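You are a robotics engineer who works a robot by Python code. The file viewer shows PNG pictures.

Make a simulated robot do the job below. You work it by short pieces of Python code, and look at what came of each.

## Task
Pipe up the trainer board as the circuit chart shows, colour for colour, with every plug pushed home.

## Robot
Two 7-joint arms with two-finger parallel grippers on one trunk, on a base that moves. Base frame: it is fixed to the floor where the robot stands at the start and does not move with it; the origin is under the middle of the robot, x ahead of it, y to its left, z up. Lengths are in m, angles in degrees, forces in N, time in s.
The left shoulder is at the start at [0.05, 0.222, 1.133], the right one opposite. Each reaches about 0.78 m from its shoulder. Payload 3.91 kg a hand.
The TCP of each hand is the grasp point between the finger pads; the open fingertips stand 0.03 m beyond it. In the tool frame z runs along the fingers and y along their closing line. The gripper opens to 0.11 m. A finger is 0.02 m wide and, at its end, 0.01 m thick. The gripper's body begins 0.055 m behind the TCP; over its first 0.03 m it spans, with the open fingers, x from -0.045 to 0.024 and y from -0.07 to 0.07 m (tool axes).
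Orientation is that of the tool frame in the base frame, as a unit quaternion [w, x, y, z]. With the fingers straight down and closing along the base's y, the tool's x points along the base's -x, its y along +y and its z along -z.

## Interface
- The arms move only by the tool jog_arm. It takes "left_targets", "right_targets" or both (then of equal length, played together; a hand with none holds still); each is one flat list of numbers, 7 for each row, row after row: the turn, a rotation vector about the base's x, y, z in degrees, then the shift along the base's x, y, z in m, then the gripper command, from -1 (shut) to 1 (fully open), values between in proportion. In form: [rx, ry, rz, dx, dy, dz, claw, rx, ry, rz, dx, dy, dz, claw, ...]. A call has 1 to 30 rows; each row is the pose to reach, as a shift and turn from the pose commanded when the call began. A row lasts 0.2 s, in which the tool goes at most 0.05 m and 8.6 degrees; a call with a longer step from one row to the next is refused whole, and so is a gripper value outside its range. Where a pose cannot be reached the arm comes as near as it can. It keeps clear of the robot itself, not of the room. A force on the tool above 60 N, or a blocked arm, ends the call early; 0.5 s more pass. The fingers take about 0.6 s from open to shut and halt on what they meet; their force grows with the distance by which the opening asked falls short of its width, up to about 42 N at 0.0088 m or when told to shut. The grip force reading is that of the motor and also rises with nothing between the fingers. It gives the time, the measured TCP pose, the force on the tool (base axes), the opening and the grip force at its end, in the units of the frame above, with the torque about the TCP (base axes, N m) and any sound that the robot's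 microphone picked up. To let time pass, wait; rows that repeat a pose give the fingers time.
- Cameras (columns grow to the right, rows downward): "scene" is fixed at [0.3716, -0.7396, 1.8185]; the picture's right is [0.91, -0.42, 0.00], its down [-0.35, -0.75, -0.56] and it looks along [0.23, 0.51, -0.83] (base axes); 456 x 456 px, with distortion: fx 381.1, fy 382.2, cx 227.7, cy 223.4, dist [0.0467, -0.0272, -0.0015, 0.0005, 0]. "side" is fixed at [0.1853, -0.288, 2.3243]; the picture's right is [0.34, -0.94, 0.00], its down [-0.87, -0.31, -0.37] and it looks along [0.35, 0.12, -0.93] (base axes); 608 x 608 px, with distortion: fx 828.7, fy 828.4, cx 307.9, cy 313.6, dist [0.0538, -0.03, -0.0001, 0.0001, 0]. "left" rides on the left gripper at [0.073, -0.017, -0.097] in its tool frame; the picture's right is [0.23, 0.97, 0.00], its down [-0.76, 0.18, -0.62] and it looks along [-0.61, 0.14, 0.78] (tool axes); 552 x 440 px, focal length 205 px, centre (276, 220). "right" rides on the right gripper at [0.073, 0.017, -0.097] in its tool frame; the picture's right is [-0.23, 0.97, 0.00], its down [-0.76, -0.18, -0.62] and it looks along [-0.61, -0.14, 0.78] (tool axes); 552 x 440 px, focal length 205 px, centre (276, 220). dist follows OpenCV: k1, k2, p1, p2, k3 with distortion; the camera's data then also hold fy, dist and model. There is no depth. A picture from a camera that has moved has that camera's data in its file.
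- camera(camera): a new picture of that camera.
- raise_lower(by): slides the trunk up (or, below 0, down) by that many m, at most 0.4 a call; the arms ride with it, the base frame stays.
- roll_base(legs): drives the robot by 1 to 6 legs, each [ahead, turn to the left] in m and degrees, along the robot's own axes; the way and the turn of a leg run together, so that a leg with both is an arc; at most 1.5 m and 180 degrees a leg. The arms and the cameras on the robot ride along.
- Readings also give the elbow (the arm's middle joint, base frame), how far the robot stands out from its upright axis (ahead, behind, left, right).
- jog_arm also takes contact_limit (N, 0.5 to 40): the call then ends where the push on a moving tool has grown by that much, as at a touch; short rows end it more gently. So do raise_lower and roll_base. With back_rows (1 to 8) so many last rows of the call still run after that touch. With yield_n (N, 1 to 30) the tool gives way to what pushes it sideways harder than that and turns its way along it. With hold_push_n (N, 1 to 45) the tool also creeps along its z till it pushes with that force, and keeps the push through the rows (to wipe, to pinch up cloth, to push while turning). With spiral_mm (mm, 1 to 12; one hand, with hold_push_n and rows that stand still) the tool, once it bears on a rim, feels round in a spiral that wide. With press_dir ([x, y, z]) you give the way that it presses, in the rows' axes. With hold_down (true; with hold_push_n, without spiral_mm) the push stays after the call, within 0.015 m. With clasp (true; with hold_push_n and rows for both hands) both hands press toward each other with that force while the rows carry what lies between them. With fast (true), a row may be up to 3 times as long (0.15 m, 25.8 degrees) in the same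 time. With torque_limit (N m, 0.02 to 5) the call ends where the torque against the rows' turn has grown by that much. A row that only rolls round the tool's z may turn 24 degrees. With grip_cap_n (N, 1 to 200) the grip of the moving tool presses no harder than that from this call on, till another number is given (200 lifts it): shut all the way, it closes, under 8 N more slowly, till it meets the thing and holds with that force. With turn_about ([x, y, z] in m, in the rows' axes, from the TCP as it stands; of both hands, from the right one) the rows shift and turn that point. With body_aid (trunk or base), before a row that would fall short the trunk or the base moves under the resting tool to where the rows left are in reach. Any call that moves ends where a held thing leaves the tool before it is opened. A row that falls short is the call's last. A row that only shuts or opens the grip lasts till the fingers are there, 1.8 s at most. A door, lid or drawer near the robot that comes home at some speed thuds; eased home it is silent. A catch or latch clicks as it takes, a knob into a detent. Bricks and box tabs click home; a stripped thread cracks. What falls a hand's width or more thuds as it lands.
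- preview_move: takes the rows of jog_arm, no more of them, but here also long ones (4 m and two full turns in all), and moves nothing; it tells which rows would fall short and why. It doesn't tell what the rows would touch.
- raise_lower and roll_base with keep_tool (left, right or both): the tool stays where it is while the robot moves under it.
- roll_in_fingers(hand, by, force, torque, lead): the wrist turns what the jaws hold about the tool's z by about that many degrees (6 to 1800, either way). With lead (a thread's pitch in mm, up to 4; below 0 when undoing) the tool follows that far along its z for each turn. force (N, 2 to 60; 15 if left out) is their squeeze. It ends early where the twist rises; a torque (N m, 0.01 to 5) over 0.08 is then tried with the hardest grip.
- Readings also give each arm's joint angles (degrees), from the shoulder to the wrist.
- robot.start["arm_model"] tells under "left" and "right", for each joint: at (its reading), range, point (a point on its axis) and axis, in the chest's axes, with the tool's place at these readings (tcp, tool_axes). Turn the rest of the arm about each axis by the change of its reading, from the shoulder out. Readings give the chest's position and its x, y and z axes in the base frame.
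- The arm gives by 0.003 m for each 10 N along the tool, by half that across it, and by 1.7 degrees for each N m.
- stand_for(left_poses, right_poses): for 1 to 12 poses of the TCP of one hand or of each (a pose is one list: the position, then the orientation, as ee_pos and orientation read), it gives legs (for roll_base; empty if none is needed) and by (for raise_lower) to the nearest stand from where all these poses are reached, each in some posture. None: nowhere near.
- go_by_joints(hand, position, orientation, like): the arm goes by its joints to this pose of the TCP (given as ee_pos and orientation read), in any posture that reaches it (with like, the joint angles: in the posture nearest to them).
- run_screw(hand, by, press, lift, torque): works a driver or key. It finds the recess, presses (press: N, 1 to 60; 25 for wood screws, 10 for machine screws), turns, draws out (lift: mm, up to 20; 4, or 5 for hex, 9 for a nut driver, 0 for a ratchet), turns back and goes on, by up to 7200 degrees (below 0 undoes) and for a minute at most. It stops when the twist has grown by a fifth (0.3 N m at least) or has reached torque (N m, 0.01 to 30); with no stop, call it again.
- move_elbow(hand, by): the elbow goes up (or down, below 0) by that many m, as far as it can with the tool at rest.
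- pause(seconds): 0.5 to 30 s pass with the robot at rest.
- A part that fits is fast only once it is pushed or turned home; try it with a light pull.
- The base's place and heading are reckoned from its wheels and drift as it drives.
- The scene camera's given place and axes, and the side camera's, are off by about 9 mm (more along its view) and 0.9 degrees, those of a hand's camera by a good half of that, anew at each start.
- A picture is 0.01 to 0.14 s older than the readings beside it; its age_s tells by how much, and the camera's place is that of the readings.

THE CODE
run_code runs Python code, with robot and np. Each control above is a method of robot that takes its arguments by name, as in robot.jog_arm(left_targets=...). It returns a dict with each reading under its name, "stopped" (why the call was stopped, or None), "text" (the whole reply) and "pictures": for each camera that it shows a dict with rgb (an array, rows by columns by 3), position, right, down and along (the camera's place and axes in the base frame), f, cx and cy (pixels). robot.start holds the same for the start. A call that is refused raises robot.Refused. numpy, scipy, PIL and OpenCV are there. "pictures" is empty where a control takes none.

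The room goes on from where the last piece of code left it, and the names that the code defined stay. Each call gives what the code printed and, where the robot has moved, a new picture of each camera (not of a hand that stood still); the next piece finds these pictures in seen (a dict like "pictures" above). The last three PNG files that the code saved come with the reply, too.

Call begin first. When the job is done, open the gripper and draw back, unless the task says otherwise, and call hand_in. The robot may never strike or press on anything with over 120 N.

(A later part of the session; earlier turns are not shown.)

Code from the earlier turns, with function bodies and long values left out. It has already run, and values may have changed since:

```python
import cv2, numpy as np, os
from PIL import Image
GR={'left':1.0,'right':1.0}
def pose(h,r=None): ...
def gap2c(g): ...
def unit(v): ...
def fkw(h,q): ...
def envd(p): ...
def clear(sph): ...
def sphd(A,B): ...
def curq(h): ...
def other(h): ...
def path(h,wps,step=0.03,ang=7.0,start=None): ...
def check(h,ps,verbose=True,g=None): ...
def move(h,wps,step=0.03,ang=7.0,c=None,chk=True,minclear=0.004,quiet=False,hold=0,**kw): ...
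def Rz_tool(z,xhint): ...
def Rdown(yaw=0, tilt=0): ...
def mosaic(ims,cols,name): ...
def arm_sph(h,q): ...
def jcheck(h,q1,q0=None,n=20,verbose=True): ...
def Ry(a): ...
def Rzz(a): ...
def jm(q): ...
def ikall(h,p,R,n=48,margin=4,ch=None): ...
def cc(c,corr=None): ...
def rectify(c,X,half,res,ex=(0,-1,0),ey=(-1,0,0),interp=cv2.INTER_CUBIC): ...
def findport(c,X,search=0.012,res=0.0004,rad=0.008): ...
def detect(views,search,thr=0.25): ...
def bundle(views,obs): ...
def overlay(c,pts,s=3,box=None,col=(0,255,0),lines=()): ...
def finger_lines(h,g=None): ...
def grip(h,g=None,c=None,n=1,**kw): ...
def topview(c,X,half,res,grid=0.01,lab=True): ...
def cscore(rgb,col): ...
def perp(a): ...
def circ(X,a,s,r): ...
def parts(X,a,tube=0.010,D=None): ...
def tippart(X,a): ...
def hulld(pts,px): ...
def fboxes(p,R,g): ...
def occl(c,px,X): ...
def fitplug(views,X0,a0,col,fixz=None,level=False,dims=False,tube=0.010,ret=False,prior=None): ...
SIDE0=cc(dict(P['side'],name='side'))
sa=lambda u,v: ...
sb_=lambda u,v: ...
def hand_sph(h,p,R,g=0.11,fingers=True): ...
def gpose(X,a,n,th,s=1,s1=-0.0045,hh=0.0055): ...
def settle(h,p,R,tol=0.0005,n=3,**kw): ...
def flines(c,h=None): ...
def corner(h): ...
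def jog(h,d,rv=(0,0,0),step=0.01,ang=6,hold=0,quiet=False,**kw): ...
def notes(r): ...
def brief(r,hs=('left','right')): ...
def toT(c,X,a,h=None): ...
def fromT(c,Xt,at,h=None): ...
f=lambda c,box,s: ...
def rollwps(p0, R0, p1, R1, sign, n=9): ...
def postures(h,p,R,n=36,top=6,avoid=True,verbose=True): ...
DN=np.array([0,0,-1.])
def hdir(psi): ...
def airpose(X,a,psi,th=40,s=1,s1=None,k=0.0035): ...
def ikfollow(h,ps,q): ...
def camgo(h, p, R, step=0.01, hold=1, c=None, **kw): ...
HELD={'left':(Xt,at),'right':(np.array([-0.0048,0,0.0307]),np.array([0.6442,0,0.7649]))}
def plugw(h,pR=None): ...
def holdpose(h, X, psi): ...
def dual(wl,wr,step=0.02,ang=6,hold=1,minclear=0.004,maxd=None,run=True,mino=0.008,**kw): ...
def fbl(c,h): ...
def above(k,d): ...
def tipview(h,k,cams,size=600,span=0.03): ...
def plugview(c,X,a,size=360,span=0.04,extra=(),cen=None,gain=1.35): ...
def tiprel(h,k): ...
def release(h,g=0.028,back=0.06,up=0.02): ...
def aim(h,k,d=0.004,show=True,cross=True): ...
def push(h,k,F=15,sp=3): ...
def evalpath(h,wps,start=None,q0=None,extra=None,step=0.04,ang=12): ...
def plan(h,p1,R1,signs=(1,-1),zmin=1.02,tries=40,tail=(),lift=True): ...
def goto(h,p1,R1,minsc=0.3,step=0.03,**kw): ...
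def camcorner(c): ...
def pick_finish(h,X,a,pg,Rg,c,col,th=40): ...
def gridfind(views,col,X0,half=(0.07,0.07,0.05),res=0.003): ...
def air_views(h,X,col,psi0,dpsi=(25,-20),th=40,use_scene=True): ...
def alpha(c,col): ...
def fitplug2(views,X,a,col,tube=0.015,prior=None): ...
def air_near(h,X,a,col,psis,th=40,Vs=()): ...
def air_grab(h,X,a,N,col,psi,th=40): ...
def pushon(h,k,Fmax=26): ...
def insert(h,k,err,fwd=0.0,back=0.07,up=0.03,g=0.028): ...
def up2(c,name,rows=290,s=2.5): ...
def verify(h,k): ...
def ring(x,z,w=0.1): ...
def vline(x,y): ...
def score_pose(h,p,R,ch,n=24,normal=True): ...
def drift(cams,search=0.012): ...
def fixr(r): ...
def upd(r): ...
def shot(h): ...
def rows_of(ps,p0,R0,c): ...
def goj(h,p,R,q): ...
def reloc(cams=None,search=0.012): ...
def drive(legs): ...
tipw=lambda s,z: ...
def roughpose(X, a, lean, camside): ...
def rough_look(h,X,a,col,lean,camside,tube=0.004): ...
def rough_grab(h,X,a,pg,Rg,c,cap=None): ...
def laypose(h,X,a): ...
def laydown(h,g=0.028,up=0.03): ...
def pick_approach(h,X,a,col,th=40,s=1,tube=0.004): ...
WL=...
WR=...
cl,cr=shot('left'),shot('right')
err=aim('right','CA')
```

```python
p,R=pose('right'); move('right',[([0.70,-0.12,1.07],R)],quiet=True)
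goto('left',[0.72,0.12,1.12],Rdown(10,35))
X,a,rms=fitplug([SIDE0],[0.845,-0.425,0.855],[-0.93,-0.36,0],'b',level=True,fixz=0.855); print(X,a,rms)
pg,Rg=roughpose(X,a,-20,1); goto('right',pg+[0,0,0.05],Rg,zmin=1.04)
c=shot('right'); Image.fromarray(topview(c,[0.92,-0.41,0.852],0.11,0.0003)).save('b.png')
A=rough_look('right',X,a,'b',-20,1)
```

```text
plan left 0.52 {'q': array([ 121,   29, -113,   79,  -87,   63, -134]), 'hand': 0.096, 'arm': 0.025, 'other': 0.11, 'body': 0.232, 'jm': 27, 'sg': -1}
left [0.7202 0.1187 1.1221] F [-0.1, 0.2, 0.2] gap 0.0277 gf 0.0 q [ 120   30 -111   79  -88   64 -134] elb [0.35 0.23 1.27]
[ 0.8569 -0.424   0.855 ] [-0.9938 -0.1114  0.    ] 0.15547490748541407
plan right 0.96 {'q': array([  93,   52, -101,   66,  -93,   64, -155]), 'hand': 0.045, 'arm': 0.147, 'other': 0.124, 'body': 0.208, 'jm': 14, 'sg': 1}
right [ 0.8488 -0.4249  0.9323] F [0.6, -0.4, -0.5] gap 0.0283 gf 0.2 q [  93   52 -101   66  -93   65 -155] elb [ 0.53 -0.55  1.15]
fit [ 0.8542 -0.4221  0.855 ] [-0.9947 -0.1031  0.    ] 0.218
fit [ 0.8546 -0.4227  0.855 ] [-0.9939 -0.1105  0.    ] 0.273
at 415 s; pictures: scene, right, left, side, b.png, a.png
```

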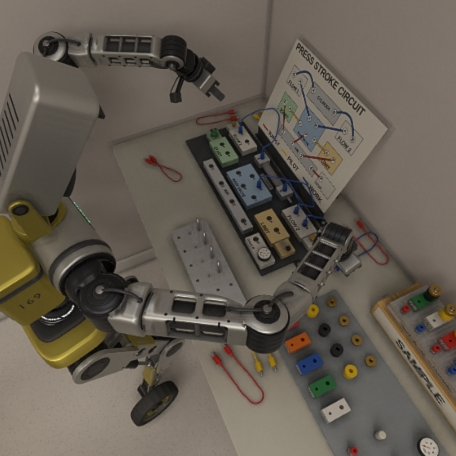

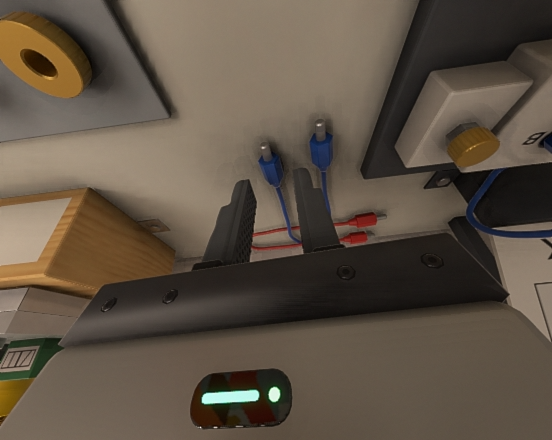

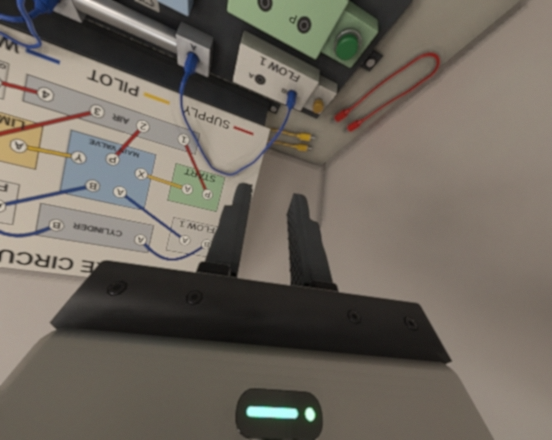

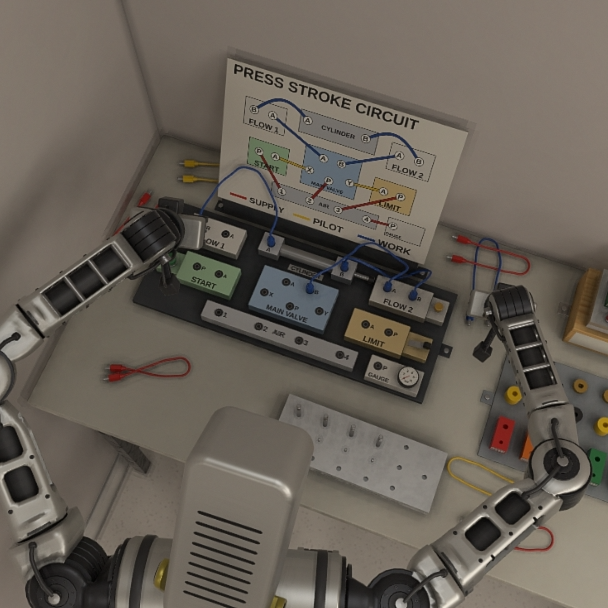

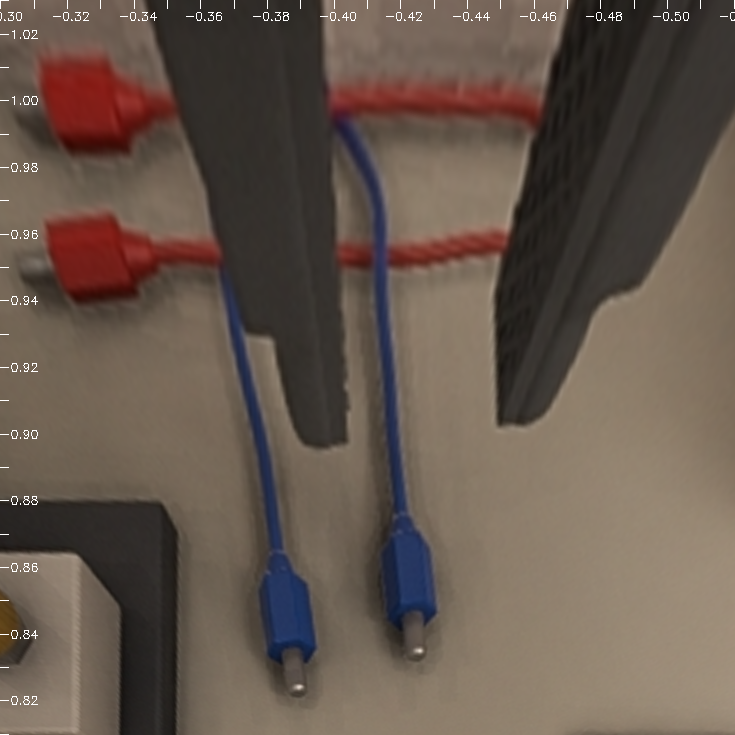

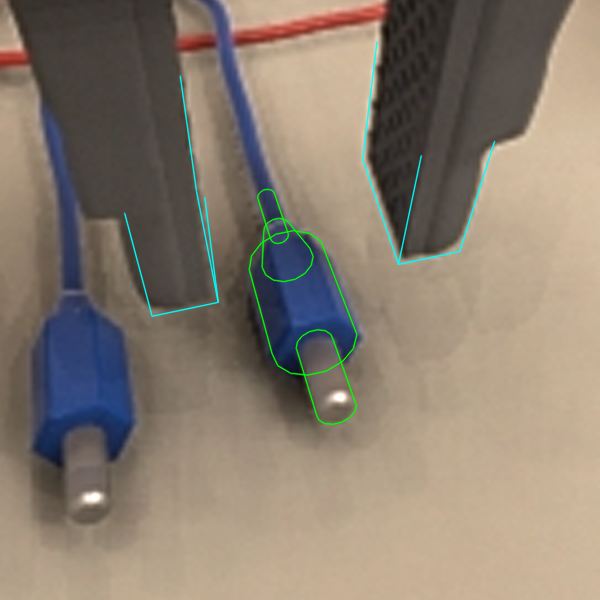

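```python
rough_grab('right',*A)
p,R=pose('right')
move('right',[(p+[0,0,0.02],R)],chk=False,quiet=True)
move('right',[([0.865,-0.415,1.0],Rdown(10,22))],step=0.01,contact_limit=5); c1=shot('right'); s1=shot('scene')
move('right',[([0.865,-0.41,1.10],Rdown(10,25))],step=0.01,contact_limit=5); c2=shot('right'); s2=shot('scene')
mosaic([f(c,(310,190,410,290),7) for c in(s1,s2)],2,'a.png')
mosaic([f(c,(160,40,400,260),3)[::-1,::-1] for c in(c1,c2)],2,'b.png')
```

```text
NOTE ["stopped in row 10 (right hand): the force on the tool changed by as much as was asked; the commanded pose now lies on the row's line, as far along as the tool got"]
corner [ 0.847  -0.422   0.8506]
right [ 0.8462 -0.4224  0.881 ] F [0.5, 0.1, -0.6] gap 0.0134 gf 41.8 q [  87   51 -101   65  -95   58 -154] elb [ 0.53 -0.55  1.12]
check right ikerr 0.0001 hand 0.030 table arm 0.133 sample other 0.376 q [  98.   50.  -97.   62.  -91.   71. -162.]
right [ 0.8647 -0.4141  1.0014] F [1.5, -0.9, -0.2] gap 0.0134 gf 42.1 q [  98   49  -96   61  -92   72 -162] elb [ 0.53 -0.54  1.17]
check right ikerr 0.0001 hand 0.096 ctlR arm 0.169 bwall other 0.375 q [ 107.   47.  -94.   59.  -92.   80. -163.]
right [ 0.8651 -0.4107  1.0999] F [-0.2, 0.3, 0.2] gap 0.0134 gf 42.0 q [ 107   47  -93   59  -92   80 -163] elb [ 0.53 -0.53  1.2 ]
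at 430 s; pictures: scene, right, side, a.png, b.png
```

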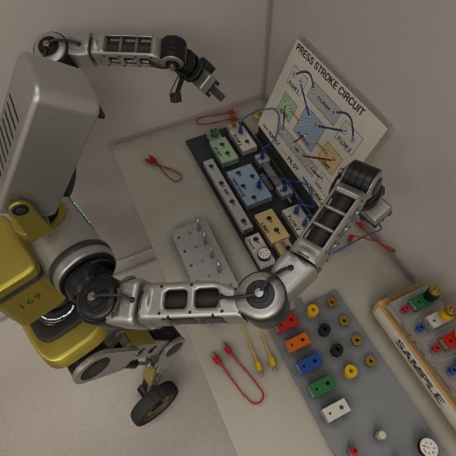

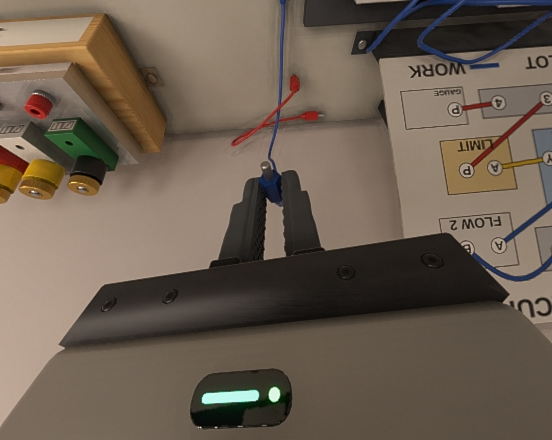

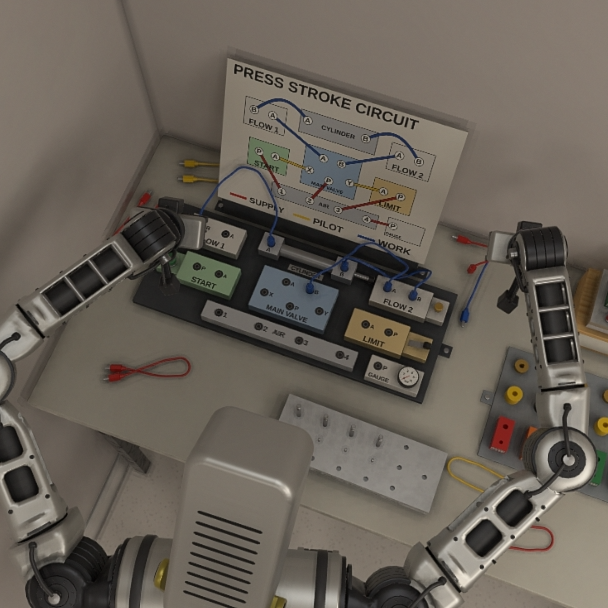

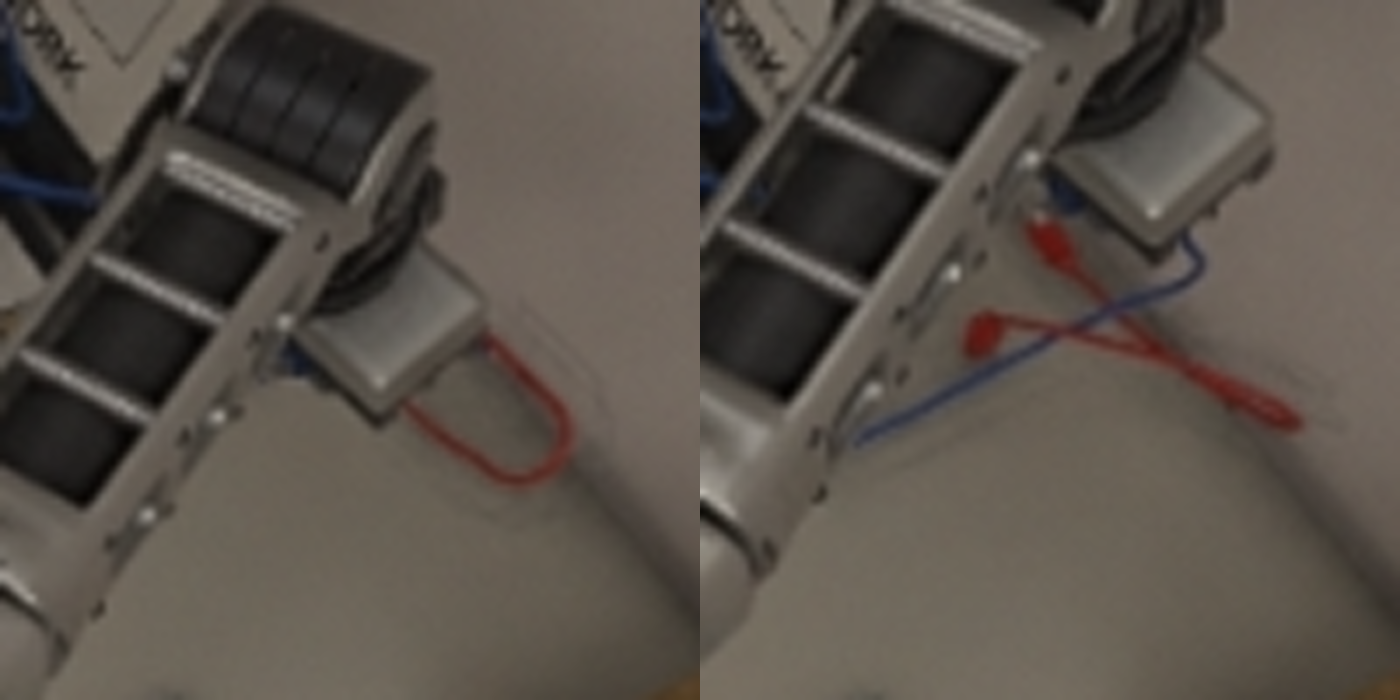

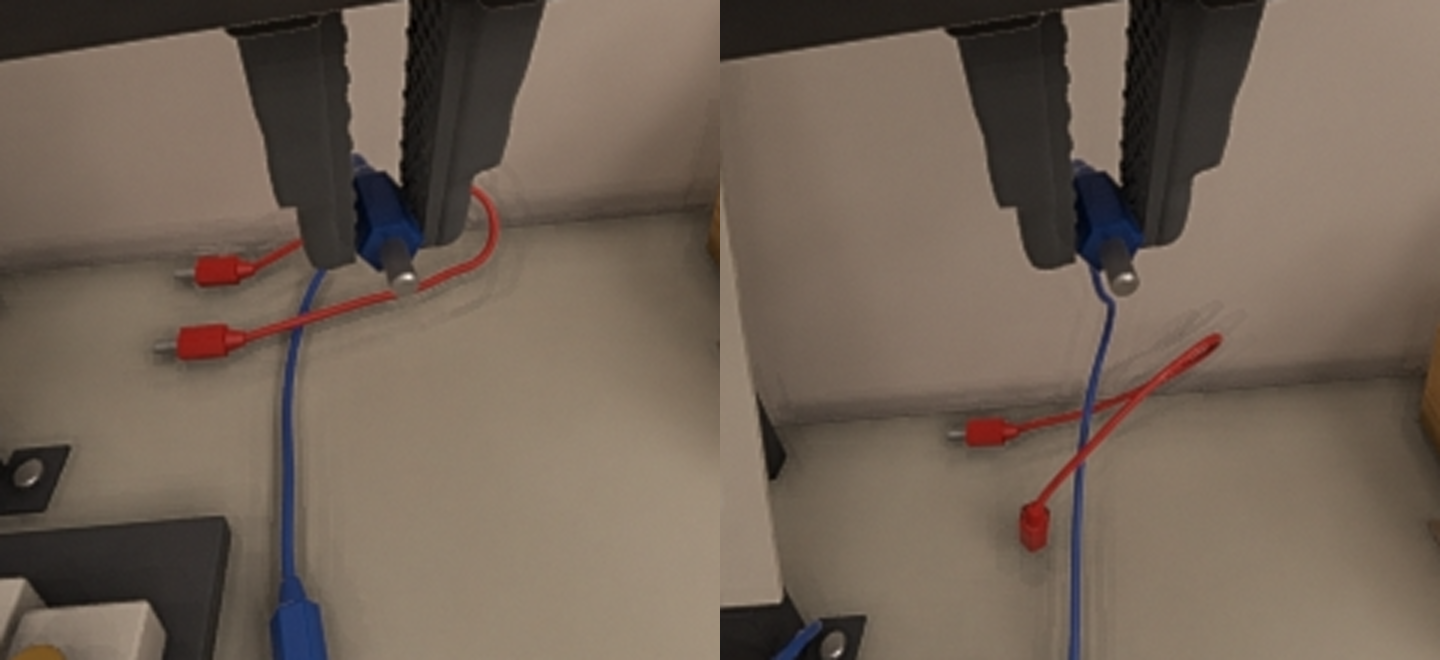

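```python
move('right',[([0.865,-0.40,1.17],Rdown(8,32))],step=0.008,contact_limit=5); c1=shot('right'); s1=shot('scene')
move('right',[([0.86,-0.39,1.24],Rdown(8,35))],step=0.008,contact_limit=5,hold=2); c2=shot('right'); s2=shot('scene')
mosaic([f(c,(310,170,410,290),7) for c in(s1,s2)],2,'a.png')
mosaic([f(c,(160,0,400,220),3)[::-1,::-1] for c in(c1,c2)],2,'b.png')
```

```text
check right ikerr 0.0001 hand 0.122 bwall arm 0.181 bwall other 0.374 q [ 113.   46.  -92.   60.  -95.   81. -160.]
right [ 0.8647 -0.3996  1.1698] F [0.1, -0.2, 0.0] gap 0.0134 gf 42.3 q [ 114   46  -94   59  -93   80 -160] elb [ 0.52 -0.53  1.23]
check right ikerr 0.0001 hand 0.122 bwall arm 0.200 bwall other 0.371 q [ 121.   41.  -93.   53.  -93.   85. -162.]
right [ 0.8587 -0.3903  1.24  ] F [-0.4, 0.3, -0.4] gap 0.0134 gf 42.0 q [ 120   41  -92   53  -94   84 -162] elb [ 0.52 -0.51  1.26]
at 437 s; pictures: scene, right, side, a.png, b.png
```

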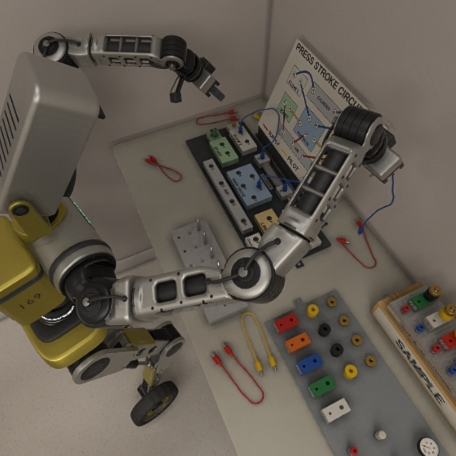

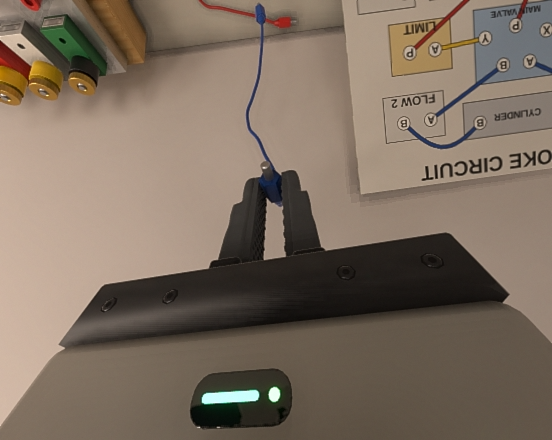

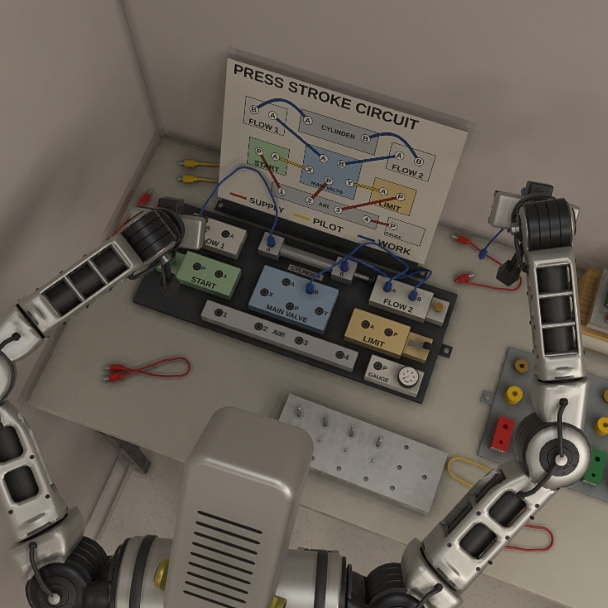

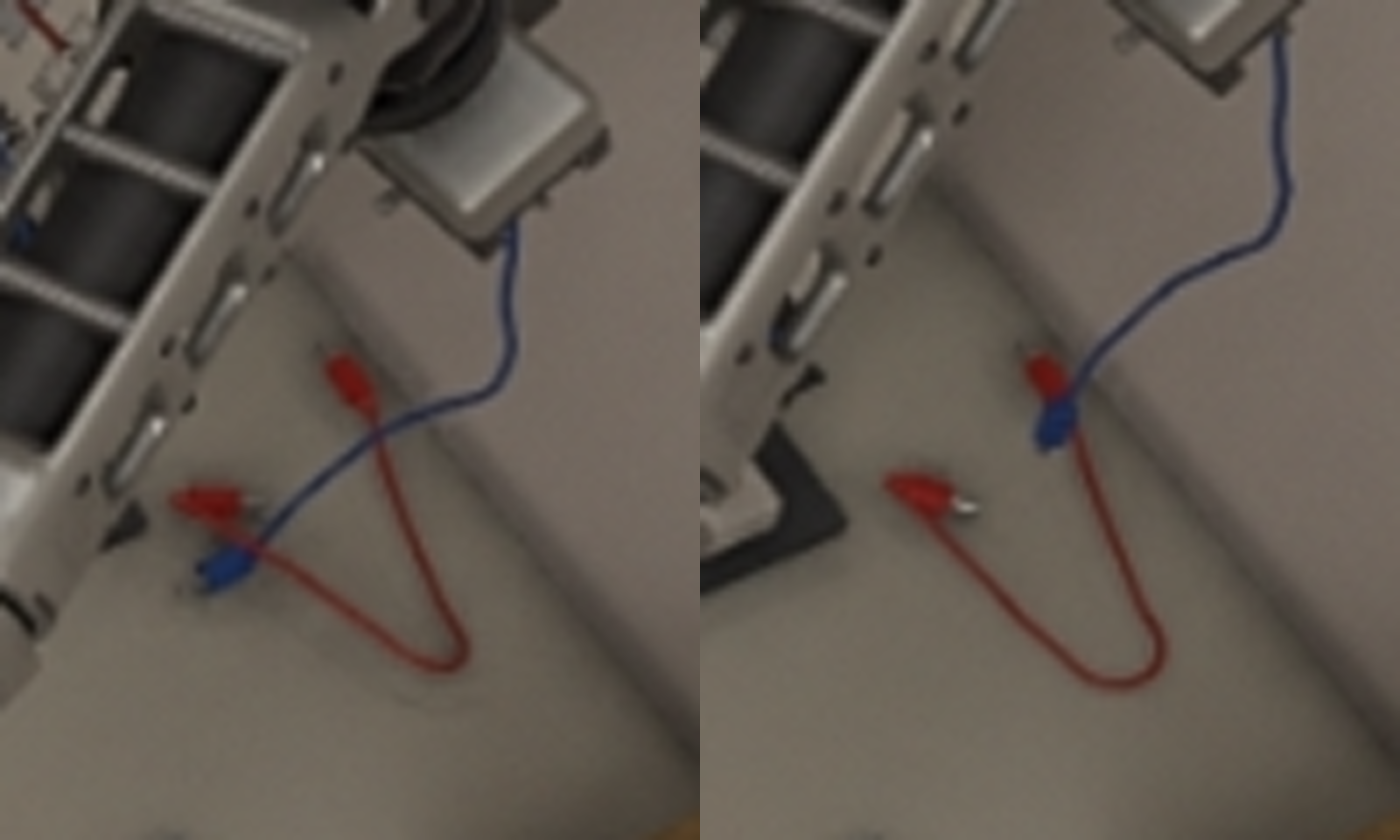

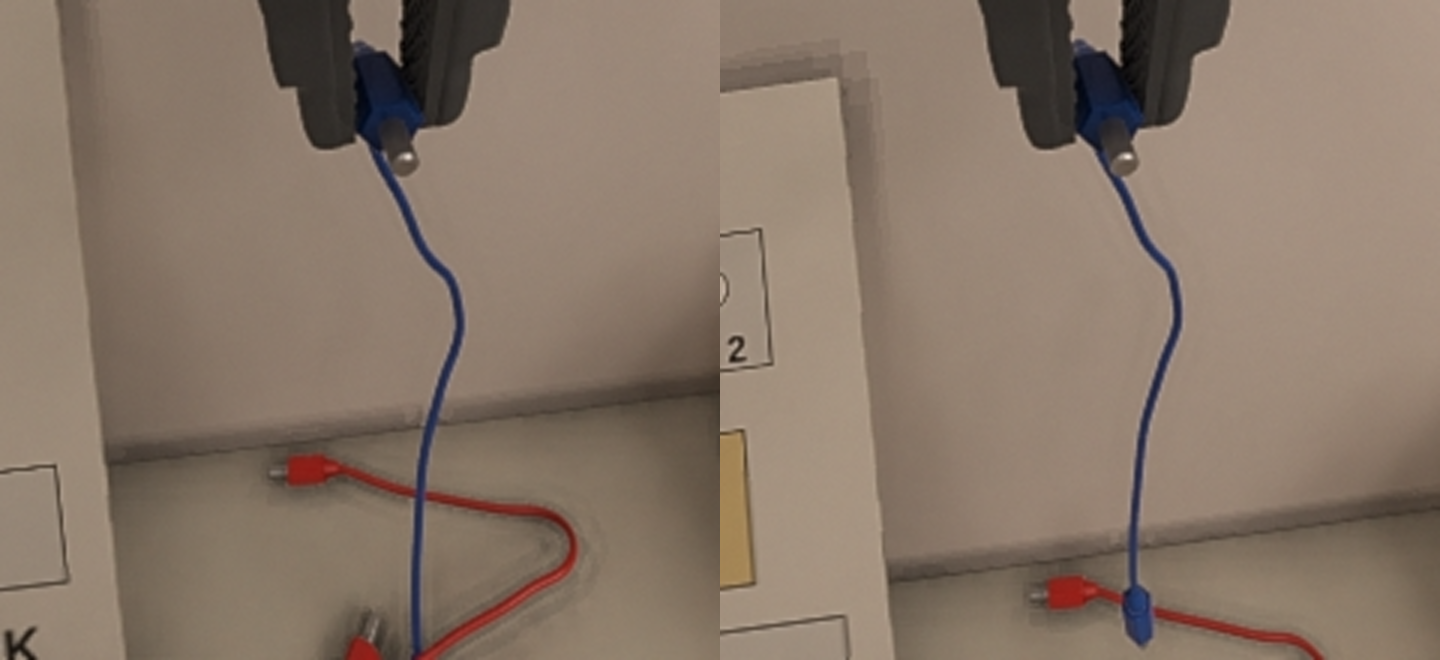

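```python
move('right',[([0.80,-0.39,1.335],Rdown(10,42)),([0.70,-0.33,1.335],Rdown(15,42)),([0.68,-0.08,1.335],Rdown(35,42))],step=0.015)
GR['left']=gap2c(0.045)
X,a,Vs=air_views('left',[0.725,-0.055,1.005],'b',-8)
```

```text
check right ikerr 0.0002 hand 0.134 bwall arm 0.223 bwall other 0.128 q [ 130.   16.  -83.   67.  -85.   86. -144.]
right [ 0.6797 -0.0799  1.3338] F [0.6, -0.9, -0.1] gap 0.0134 gf 42.2 q [ 129   16  -82   68  -85   86 -144] elb [ 0.5  -0.39  1.32]
plan left 0.82 {'q': array([ 121,   27, -115,  117, -111,   54, -102]), 'hand': 0.126, 'arm': 0.034, 'other': 0.064, 'body': 0.159, 'jm': 27, 'sg': 1}
left [ 0.6102 -0.0394  1.038 ] F [-0.6, 1.2, -0.3] gap 0.0446 gf 0.1 q [ 121   27 -114  117 -110   55 -103] elb [0.36 0.22 1.27]
grid [ 0.736 -0.035  1.012] 0.7040189450495747
[ 0.7286 -0.0373  1.0132] [-0.0748 -0.0246 -0.9969] 0.2797635782373552
at 454 s; pictures: scene, right, left, side, a.png
```

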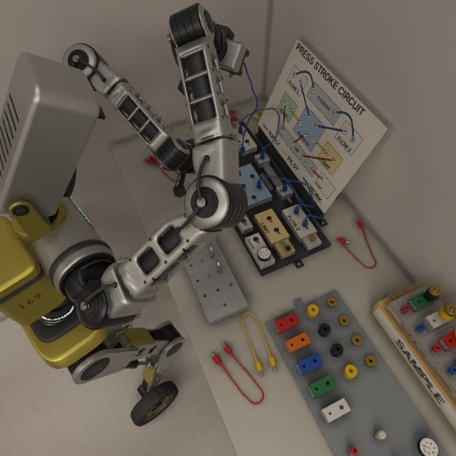

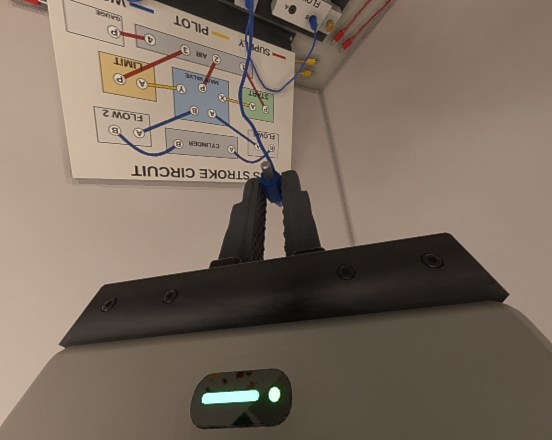

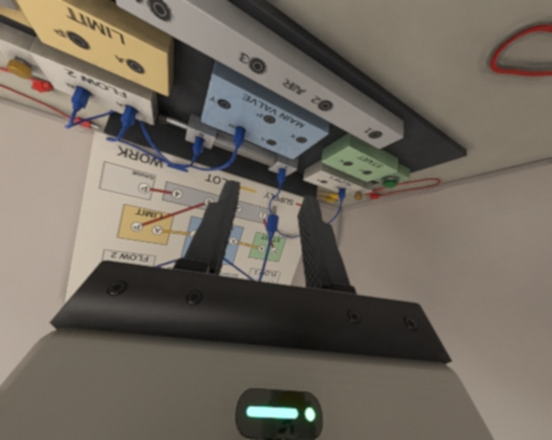

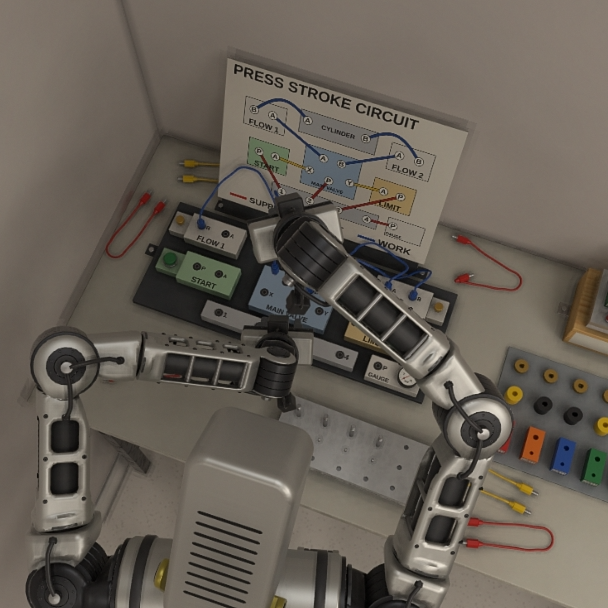

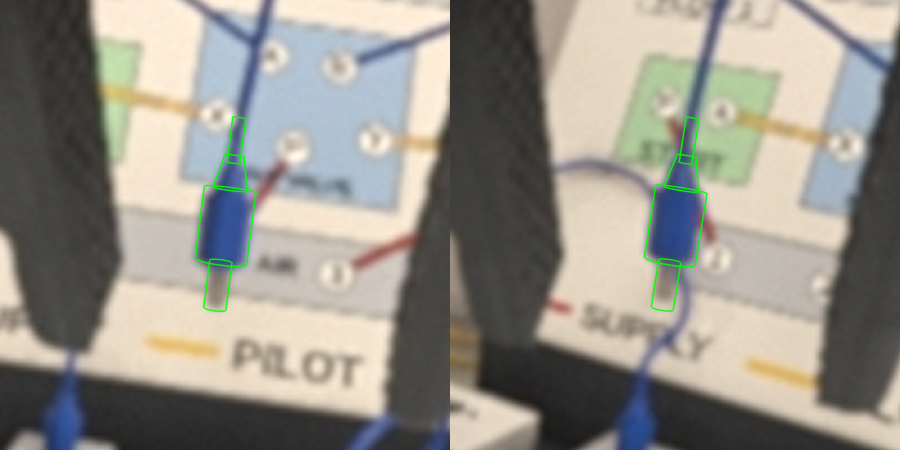

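```python
def air_near(h,X,a,col,psis,th=40,Vs=()):
    N=[]
    for psi in psis:
        p,R=airpose(X,DN,psi,th); move(h,[(p-0.04*hdir(psi),R)],hold=2,step=0.02,quiet=True); N.append(shot(h))
    X,a,rms=fitplug(N,X,a,col,tube=0.008); print(X,a,rms)
    X,a,rms=fitplug2(N,X,a,col,tube=0.008,prior=lambda X_,a_:a_[:2]*25); print(X,a,rms)
    mosaic([plugview(c,X,a,400) for c in N],len(N),'a.png'); return X,a,N
def air_grab(h,X,a,N,col,psi,th=40):
    pg,Rg=airpose(X,a,psi,th); move(h,[(pg-0.03*hdir(psi),Rg)],step=0.02,quiet=True); camgo(h,pg,Rg)
    c=shot(h); Xn,an,rms=fitplug2([c]+N,X,a,col,tube=0.008,prior=lambda X_,a_:a_[:2]*25); print('off',(c['tcp'][0]-pg)*1000,Xn,an,rms)
    ry=unit(Xn-c['position'])
    Xs,as_,rms=fitplug2([c],Xn,an,col,tube=0.008,prior=lambda X_,a_:np.array([(X_-Xn)@ry*3000,(a_-an)@ry*200]))
    Xt,at=toT(c,Xs,as_); s2=(np.array([0.01,0,0.03])-Xt)@at; print('held',Xt,at,round(rms,3),'corner s %.4f'%s2); im0=plugview(c,Xs,as_,400,extra=flines(c))
    if abs(Xt[1])>0.004 or np.linalg.norm(Xs-X)>0.005 or rms>0.3: mosaic([im0],1,'a.png'); raise RuntimeError('plug not where expected')
    if s2>0.0083:
        jog(h,-(s2-0.0072)*as_,hold=1,quiet=True); c=shot(h)
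        Xs,as_,rms=fitplug2([c],Xs,as_,col,tube=0.008,prior=lambda X_,a_:np.array([(X_-Xn)@ry*3000,(a_-an)@ry*200])); Xt,at=toT(c,Xs,as_); print('held',Xt,at,'corner s %.4f'%((np.array([0.01,0,0.03])-Xt)@at))
    grip(h,0.02); r=grip(h,c=-1); notes(r); brief(r,[h])
    Xt[1]=0; at[1]=0; HELD[h]=(Xt,unit(at)); c1=shot(h)
    mosaic([im0,plugview(c1,*fromT(c1,*HELD[h]),400,extra=flines(c1))],2,'b.png')
X,a,N=air_near('left',X,a,'b',(30,-18))
air_grab('left',X,a,N,'b',0)
Rr=Rdown(35,42)
WL=[holdpose('left',[0.76,0.03,1.06],0),holdpose('left',[0.77,0.07,1.13],5),holdpose('left',[0.76,0.06,1.24],0),holdpose('left',[0.73,0.0,1.30],-10)]
WR=[([0.70,-0.15,1.27],Rr),([0.72,-0.17,1.17],Rr),([0.73,-0.15,1.10],Rr),([0.73,-0.08,1.07],Rr)]
dual(WL,WR,run=False)
```

```text
[ 0.7426 -0.0306  1.0121] [ 0.0025  0.0047 -1.    ] 0.23357458281864973
[ 0.7425 -0.0303  1.0122] [ 0.0107  0.0217 -0.9997] 0.15436431924119465
off [-0.3592 -0.9384  0.7054] [ 0.7423 -0.0309  1.0122] [ 0.0219  0.0377 -0.999 ] 0.17053760405344662
held [ 0.0026 -0.      0.0273] [0.632  0.0253 0.7746] 0.141 corner s 0.0068
left [ 0.7258 -0.0317  1.0357] F [0.8, -1.1, -1.0] gap 0.0129 gf 42.5 q [ 113   14 -114   87 -105   53 -113] elb [0.41 0.17 1.25]
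dual ikerr 0.0000 hand 0.131 left board arm 0.057 left lwall between 0.091 dist [0.288 0.262] [ 130   10  -95   50  -72   80 -162] [ 104   28  -95   94 -110   63 -126]
at 461 s; pictures: scene, left, side, a.png, b.png
```

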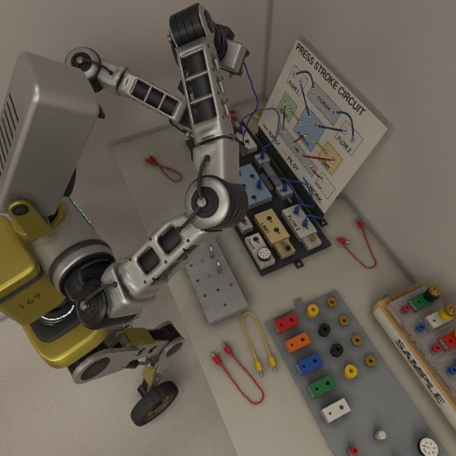

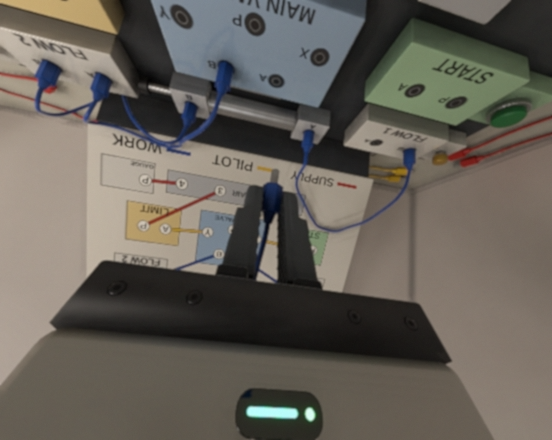

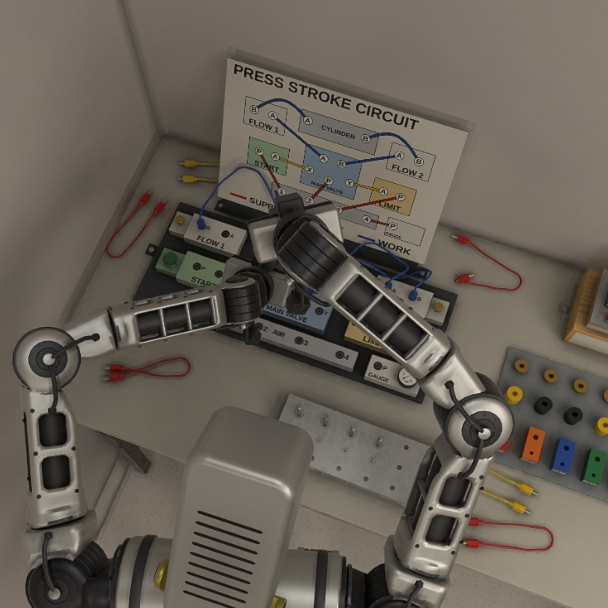

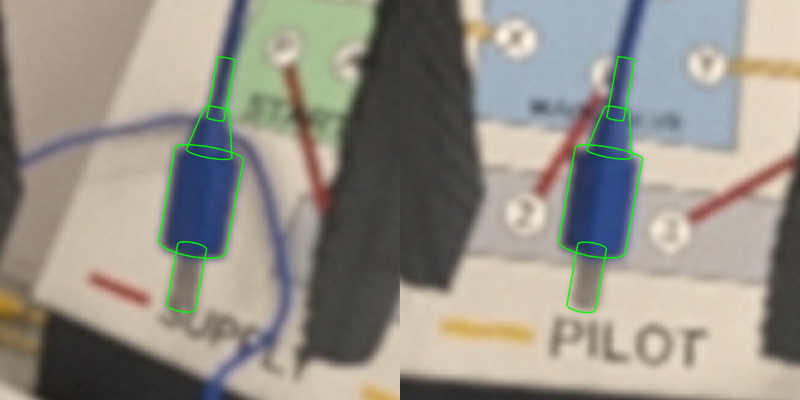

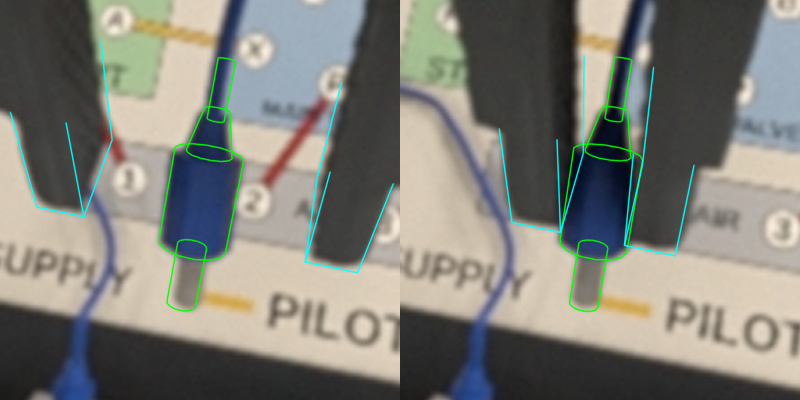

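```python
WL=[holdpose('left',[0.76,0.02,1.07],0),holdpose('left',[0.77,0.05,1.14],5),holdpose('left',[0.76,0.04,1.23],0),holdpose('left',[0.73,0.0,1.285],-5)]
WR=[([0.70,-0.13,1.27],Rr),([0.72,-0.15,1.18],Rr),([0.73,-0.13,1.12],Rr),([0.735,-0.07,1.09],Rr)]
dual(WL,WR,step=0.015,hold=2)
c=shot('right'); s_=shot('scene'); up2(c,'a.png'); Image.fromarray(f(s_,(180,40,330,220),5)).save('b.png')
```

```text
dual ikerr 0.0002 hand 0.131 left board arm 0.064 left lwall between 0.065 dist [0.288 0.226] [ 131   11  -97   54  -75   78 -154] [ 106   25  -95   90 -107   63 -128]
left [0.7127 0.0005 1.3073] F [0.3, -0.1, 0.1] gap 0.0129 gf 42.3 q [ 130   12  -97   56  -75   78 -154] elb [0.37 0.14 1.33]
right [ 0.7353 -0.0704  1.0915] F [0.5, 0.6, -0.1] gap 0.0134 gf 41.8 q [ 106   25  -94   90 -107   64 -128] elb [ 0.56 -0.42  1.22]
at 467 s; pictures: scene, right, left, side, a.png, b.png
```

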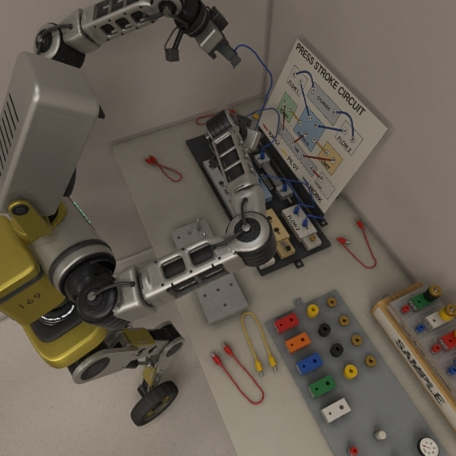

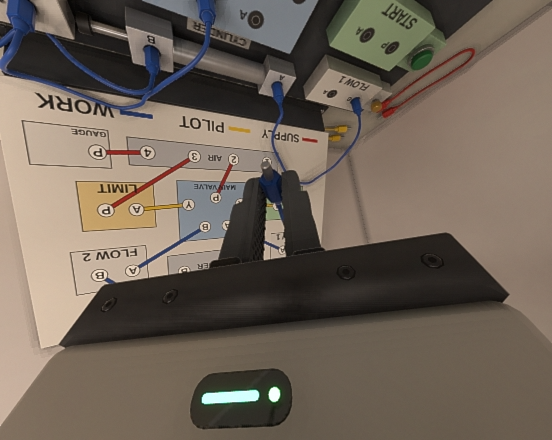

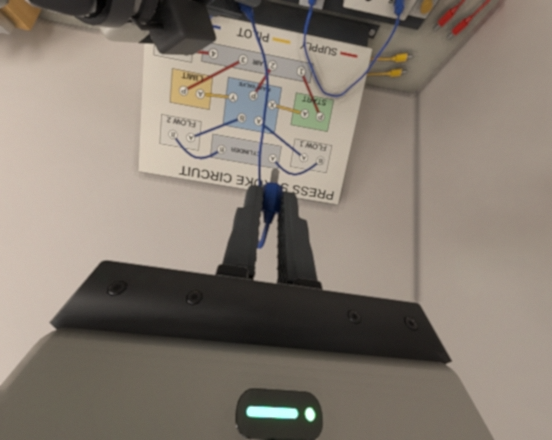

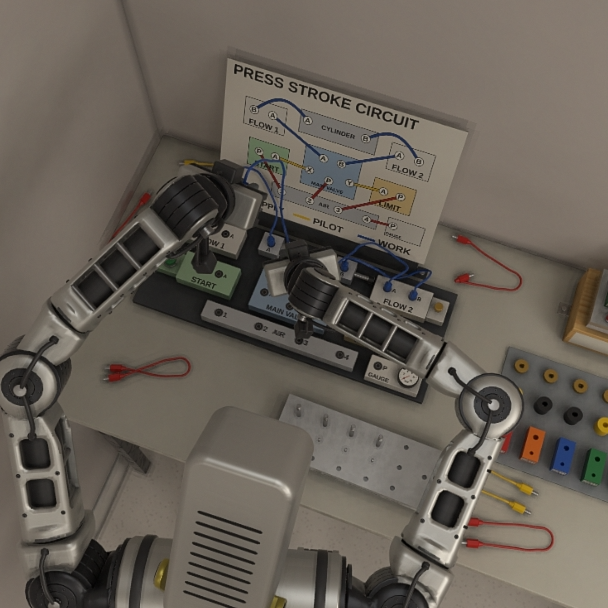

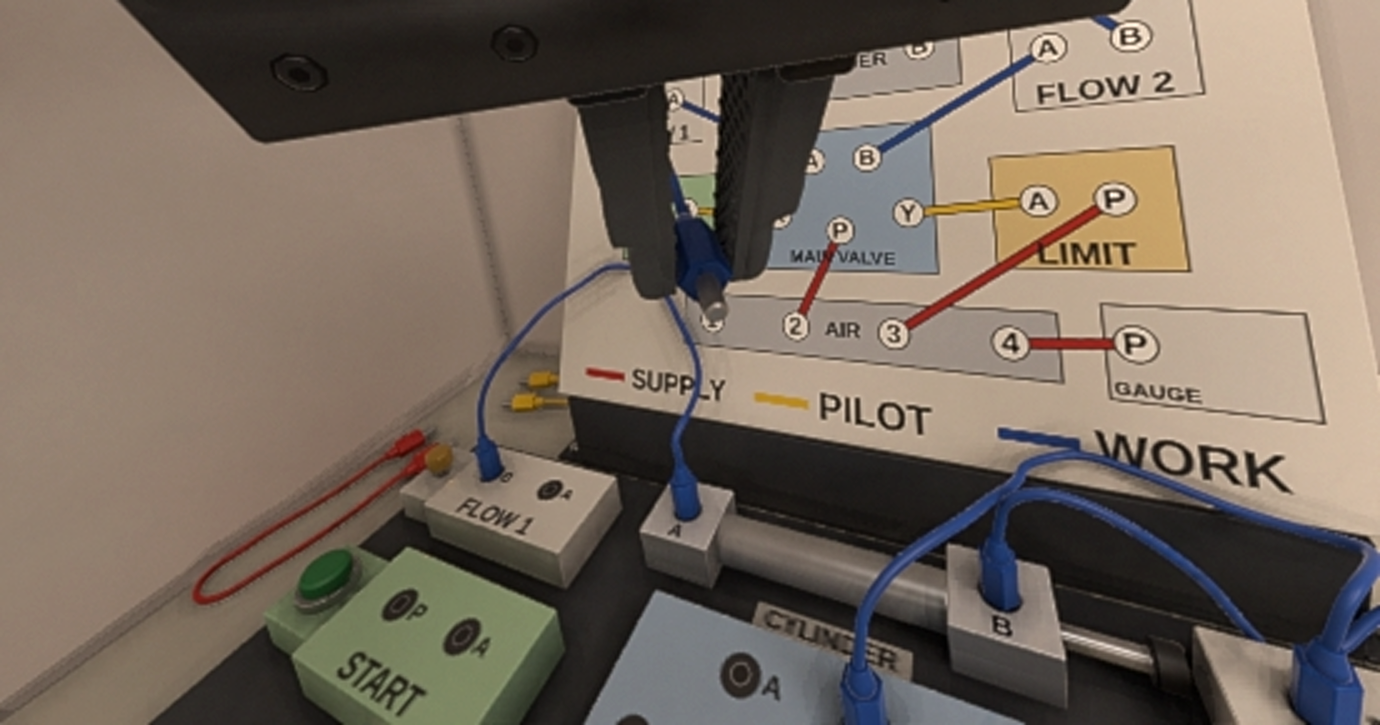

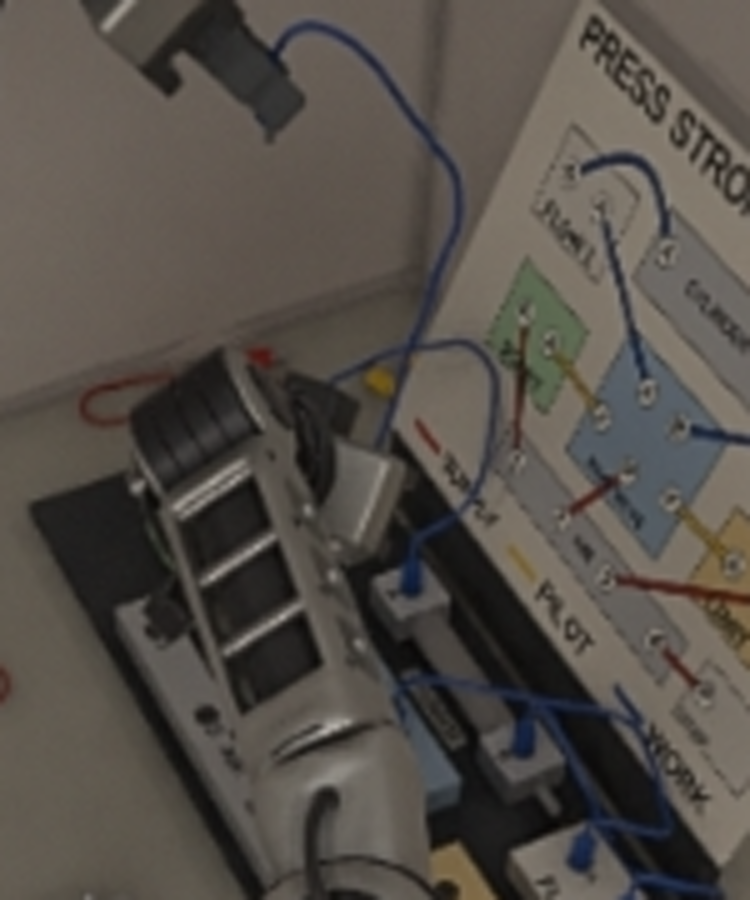

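```python
move('right',[([0.745,-0.04,1.065],Rr)],step=0.015,quiet=True)
r=grip('right',0.045); notes(r); HELD['right']=None
move('right',[([0.67,-0.085,1.06],Rr)],step=0.02,quiet=True); upd(robot.pause(seconds=2.0))
X,a,Vs=air_views('right',[0.77,-0.02,1.02],'b',30,dpsi=(-22,))
```

```text
plan right 1.00 {'q': array([ 107,   26,  -98,  105, -113,   69, -109]), 'hand': 0.122, 'arm': 0.209, 'other': 0.125, 'body': 0.189, 'jm': 37, 'sg': 1}
right [ 0.6699 -0.077   1.0497] F [0.3, 0.5, 0.6] gap 0.0455 gf 0.0 q [ 106   26  -98  106 -114   69 -109] elb [ 0.56 -0.43  1.21]
grid [ 0.766 -0.021  1.024] 0.7668125177616115
[ 0.7659 -0.0221  1.0229] [-0.1117  0.0837 -0.9902] 0.19287143320246214
at 477 s; pictures: scene, right, side, a.png
```

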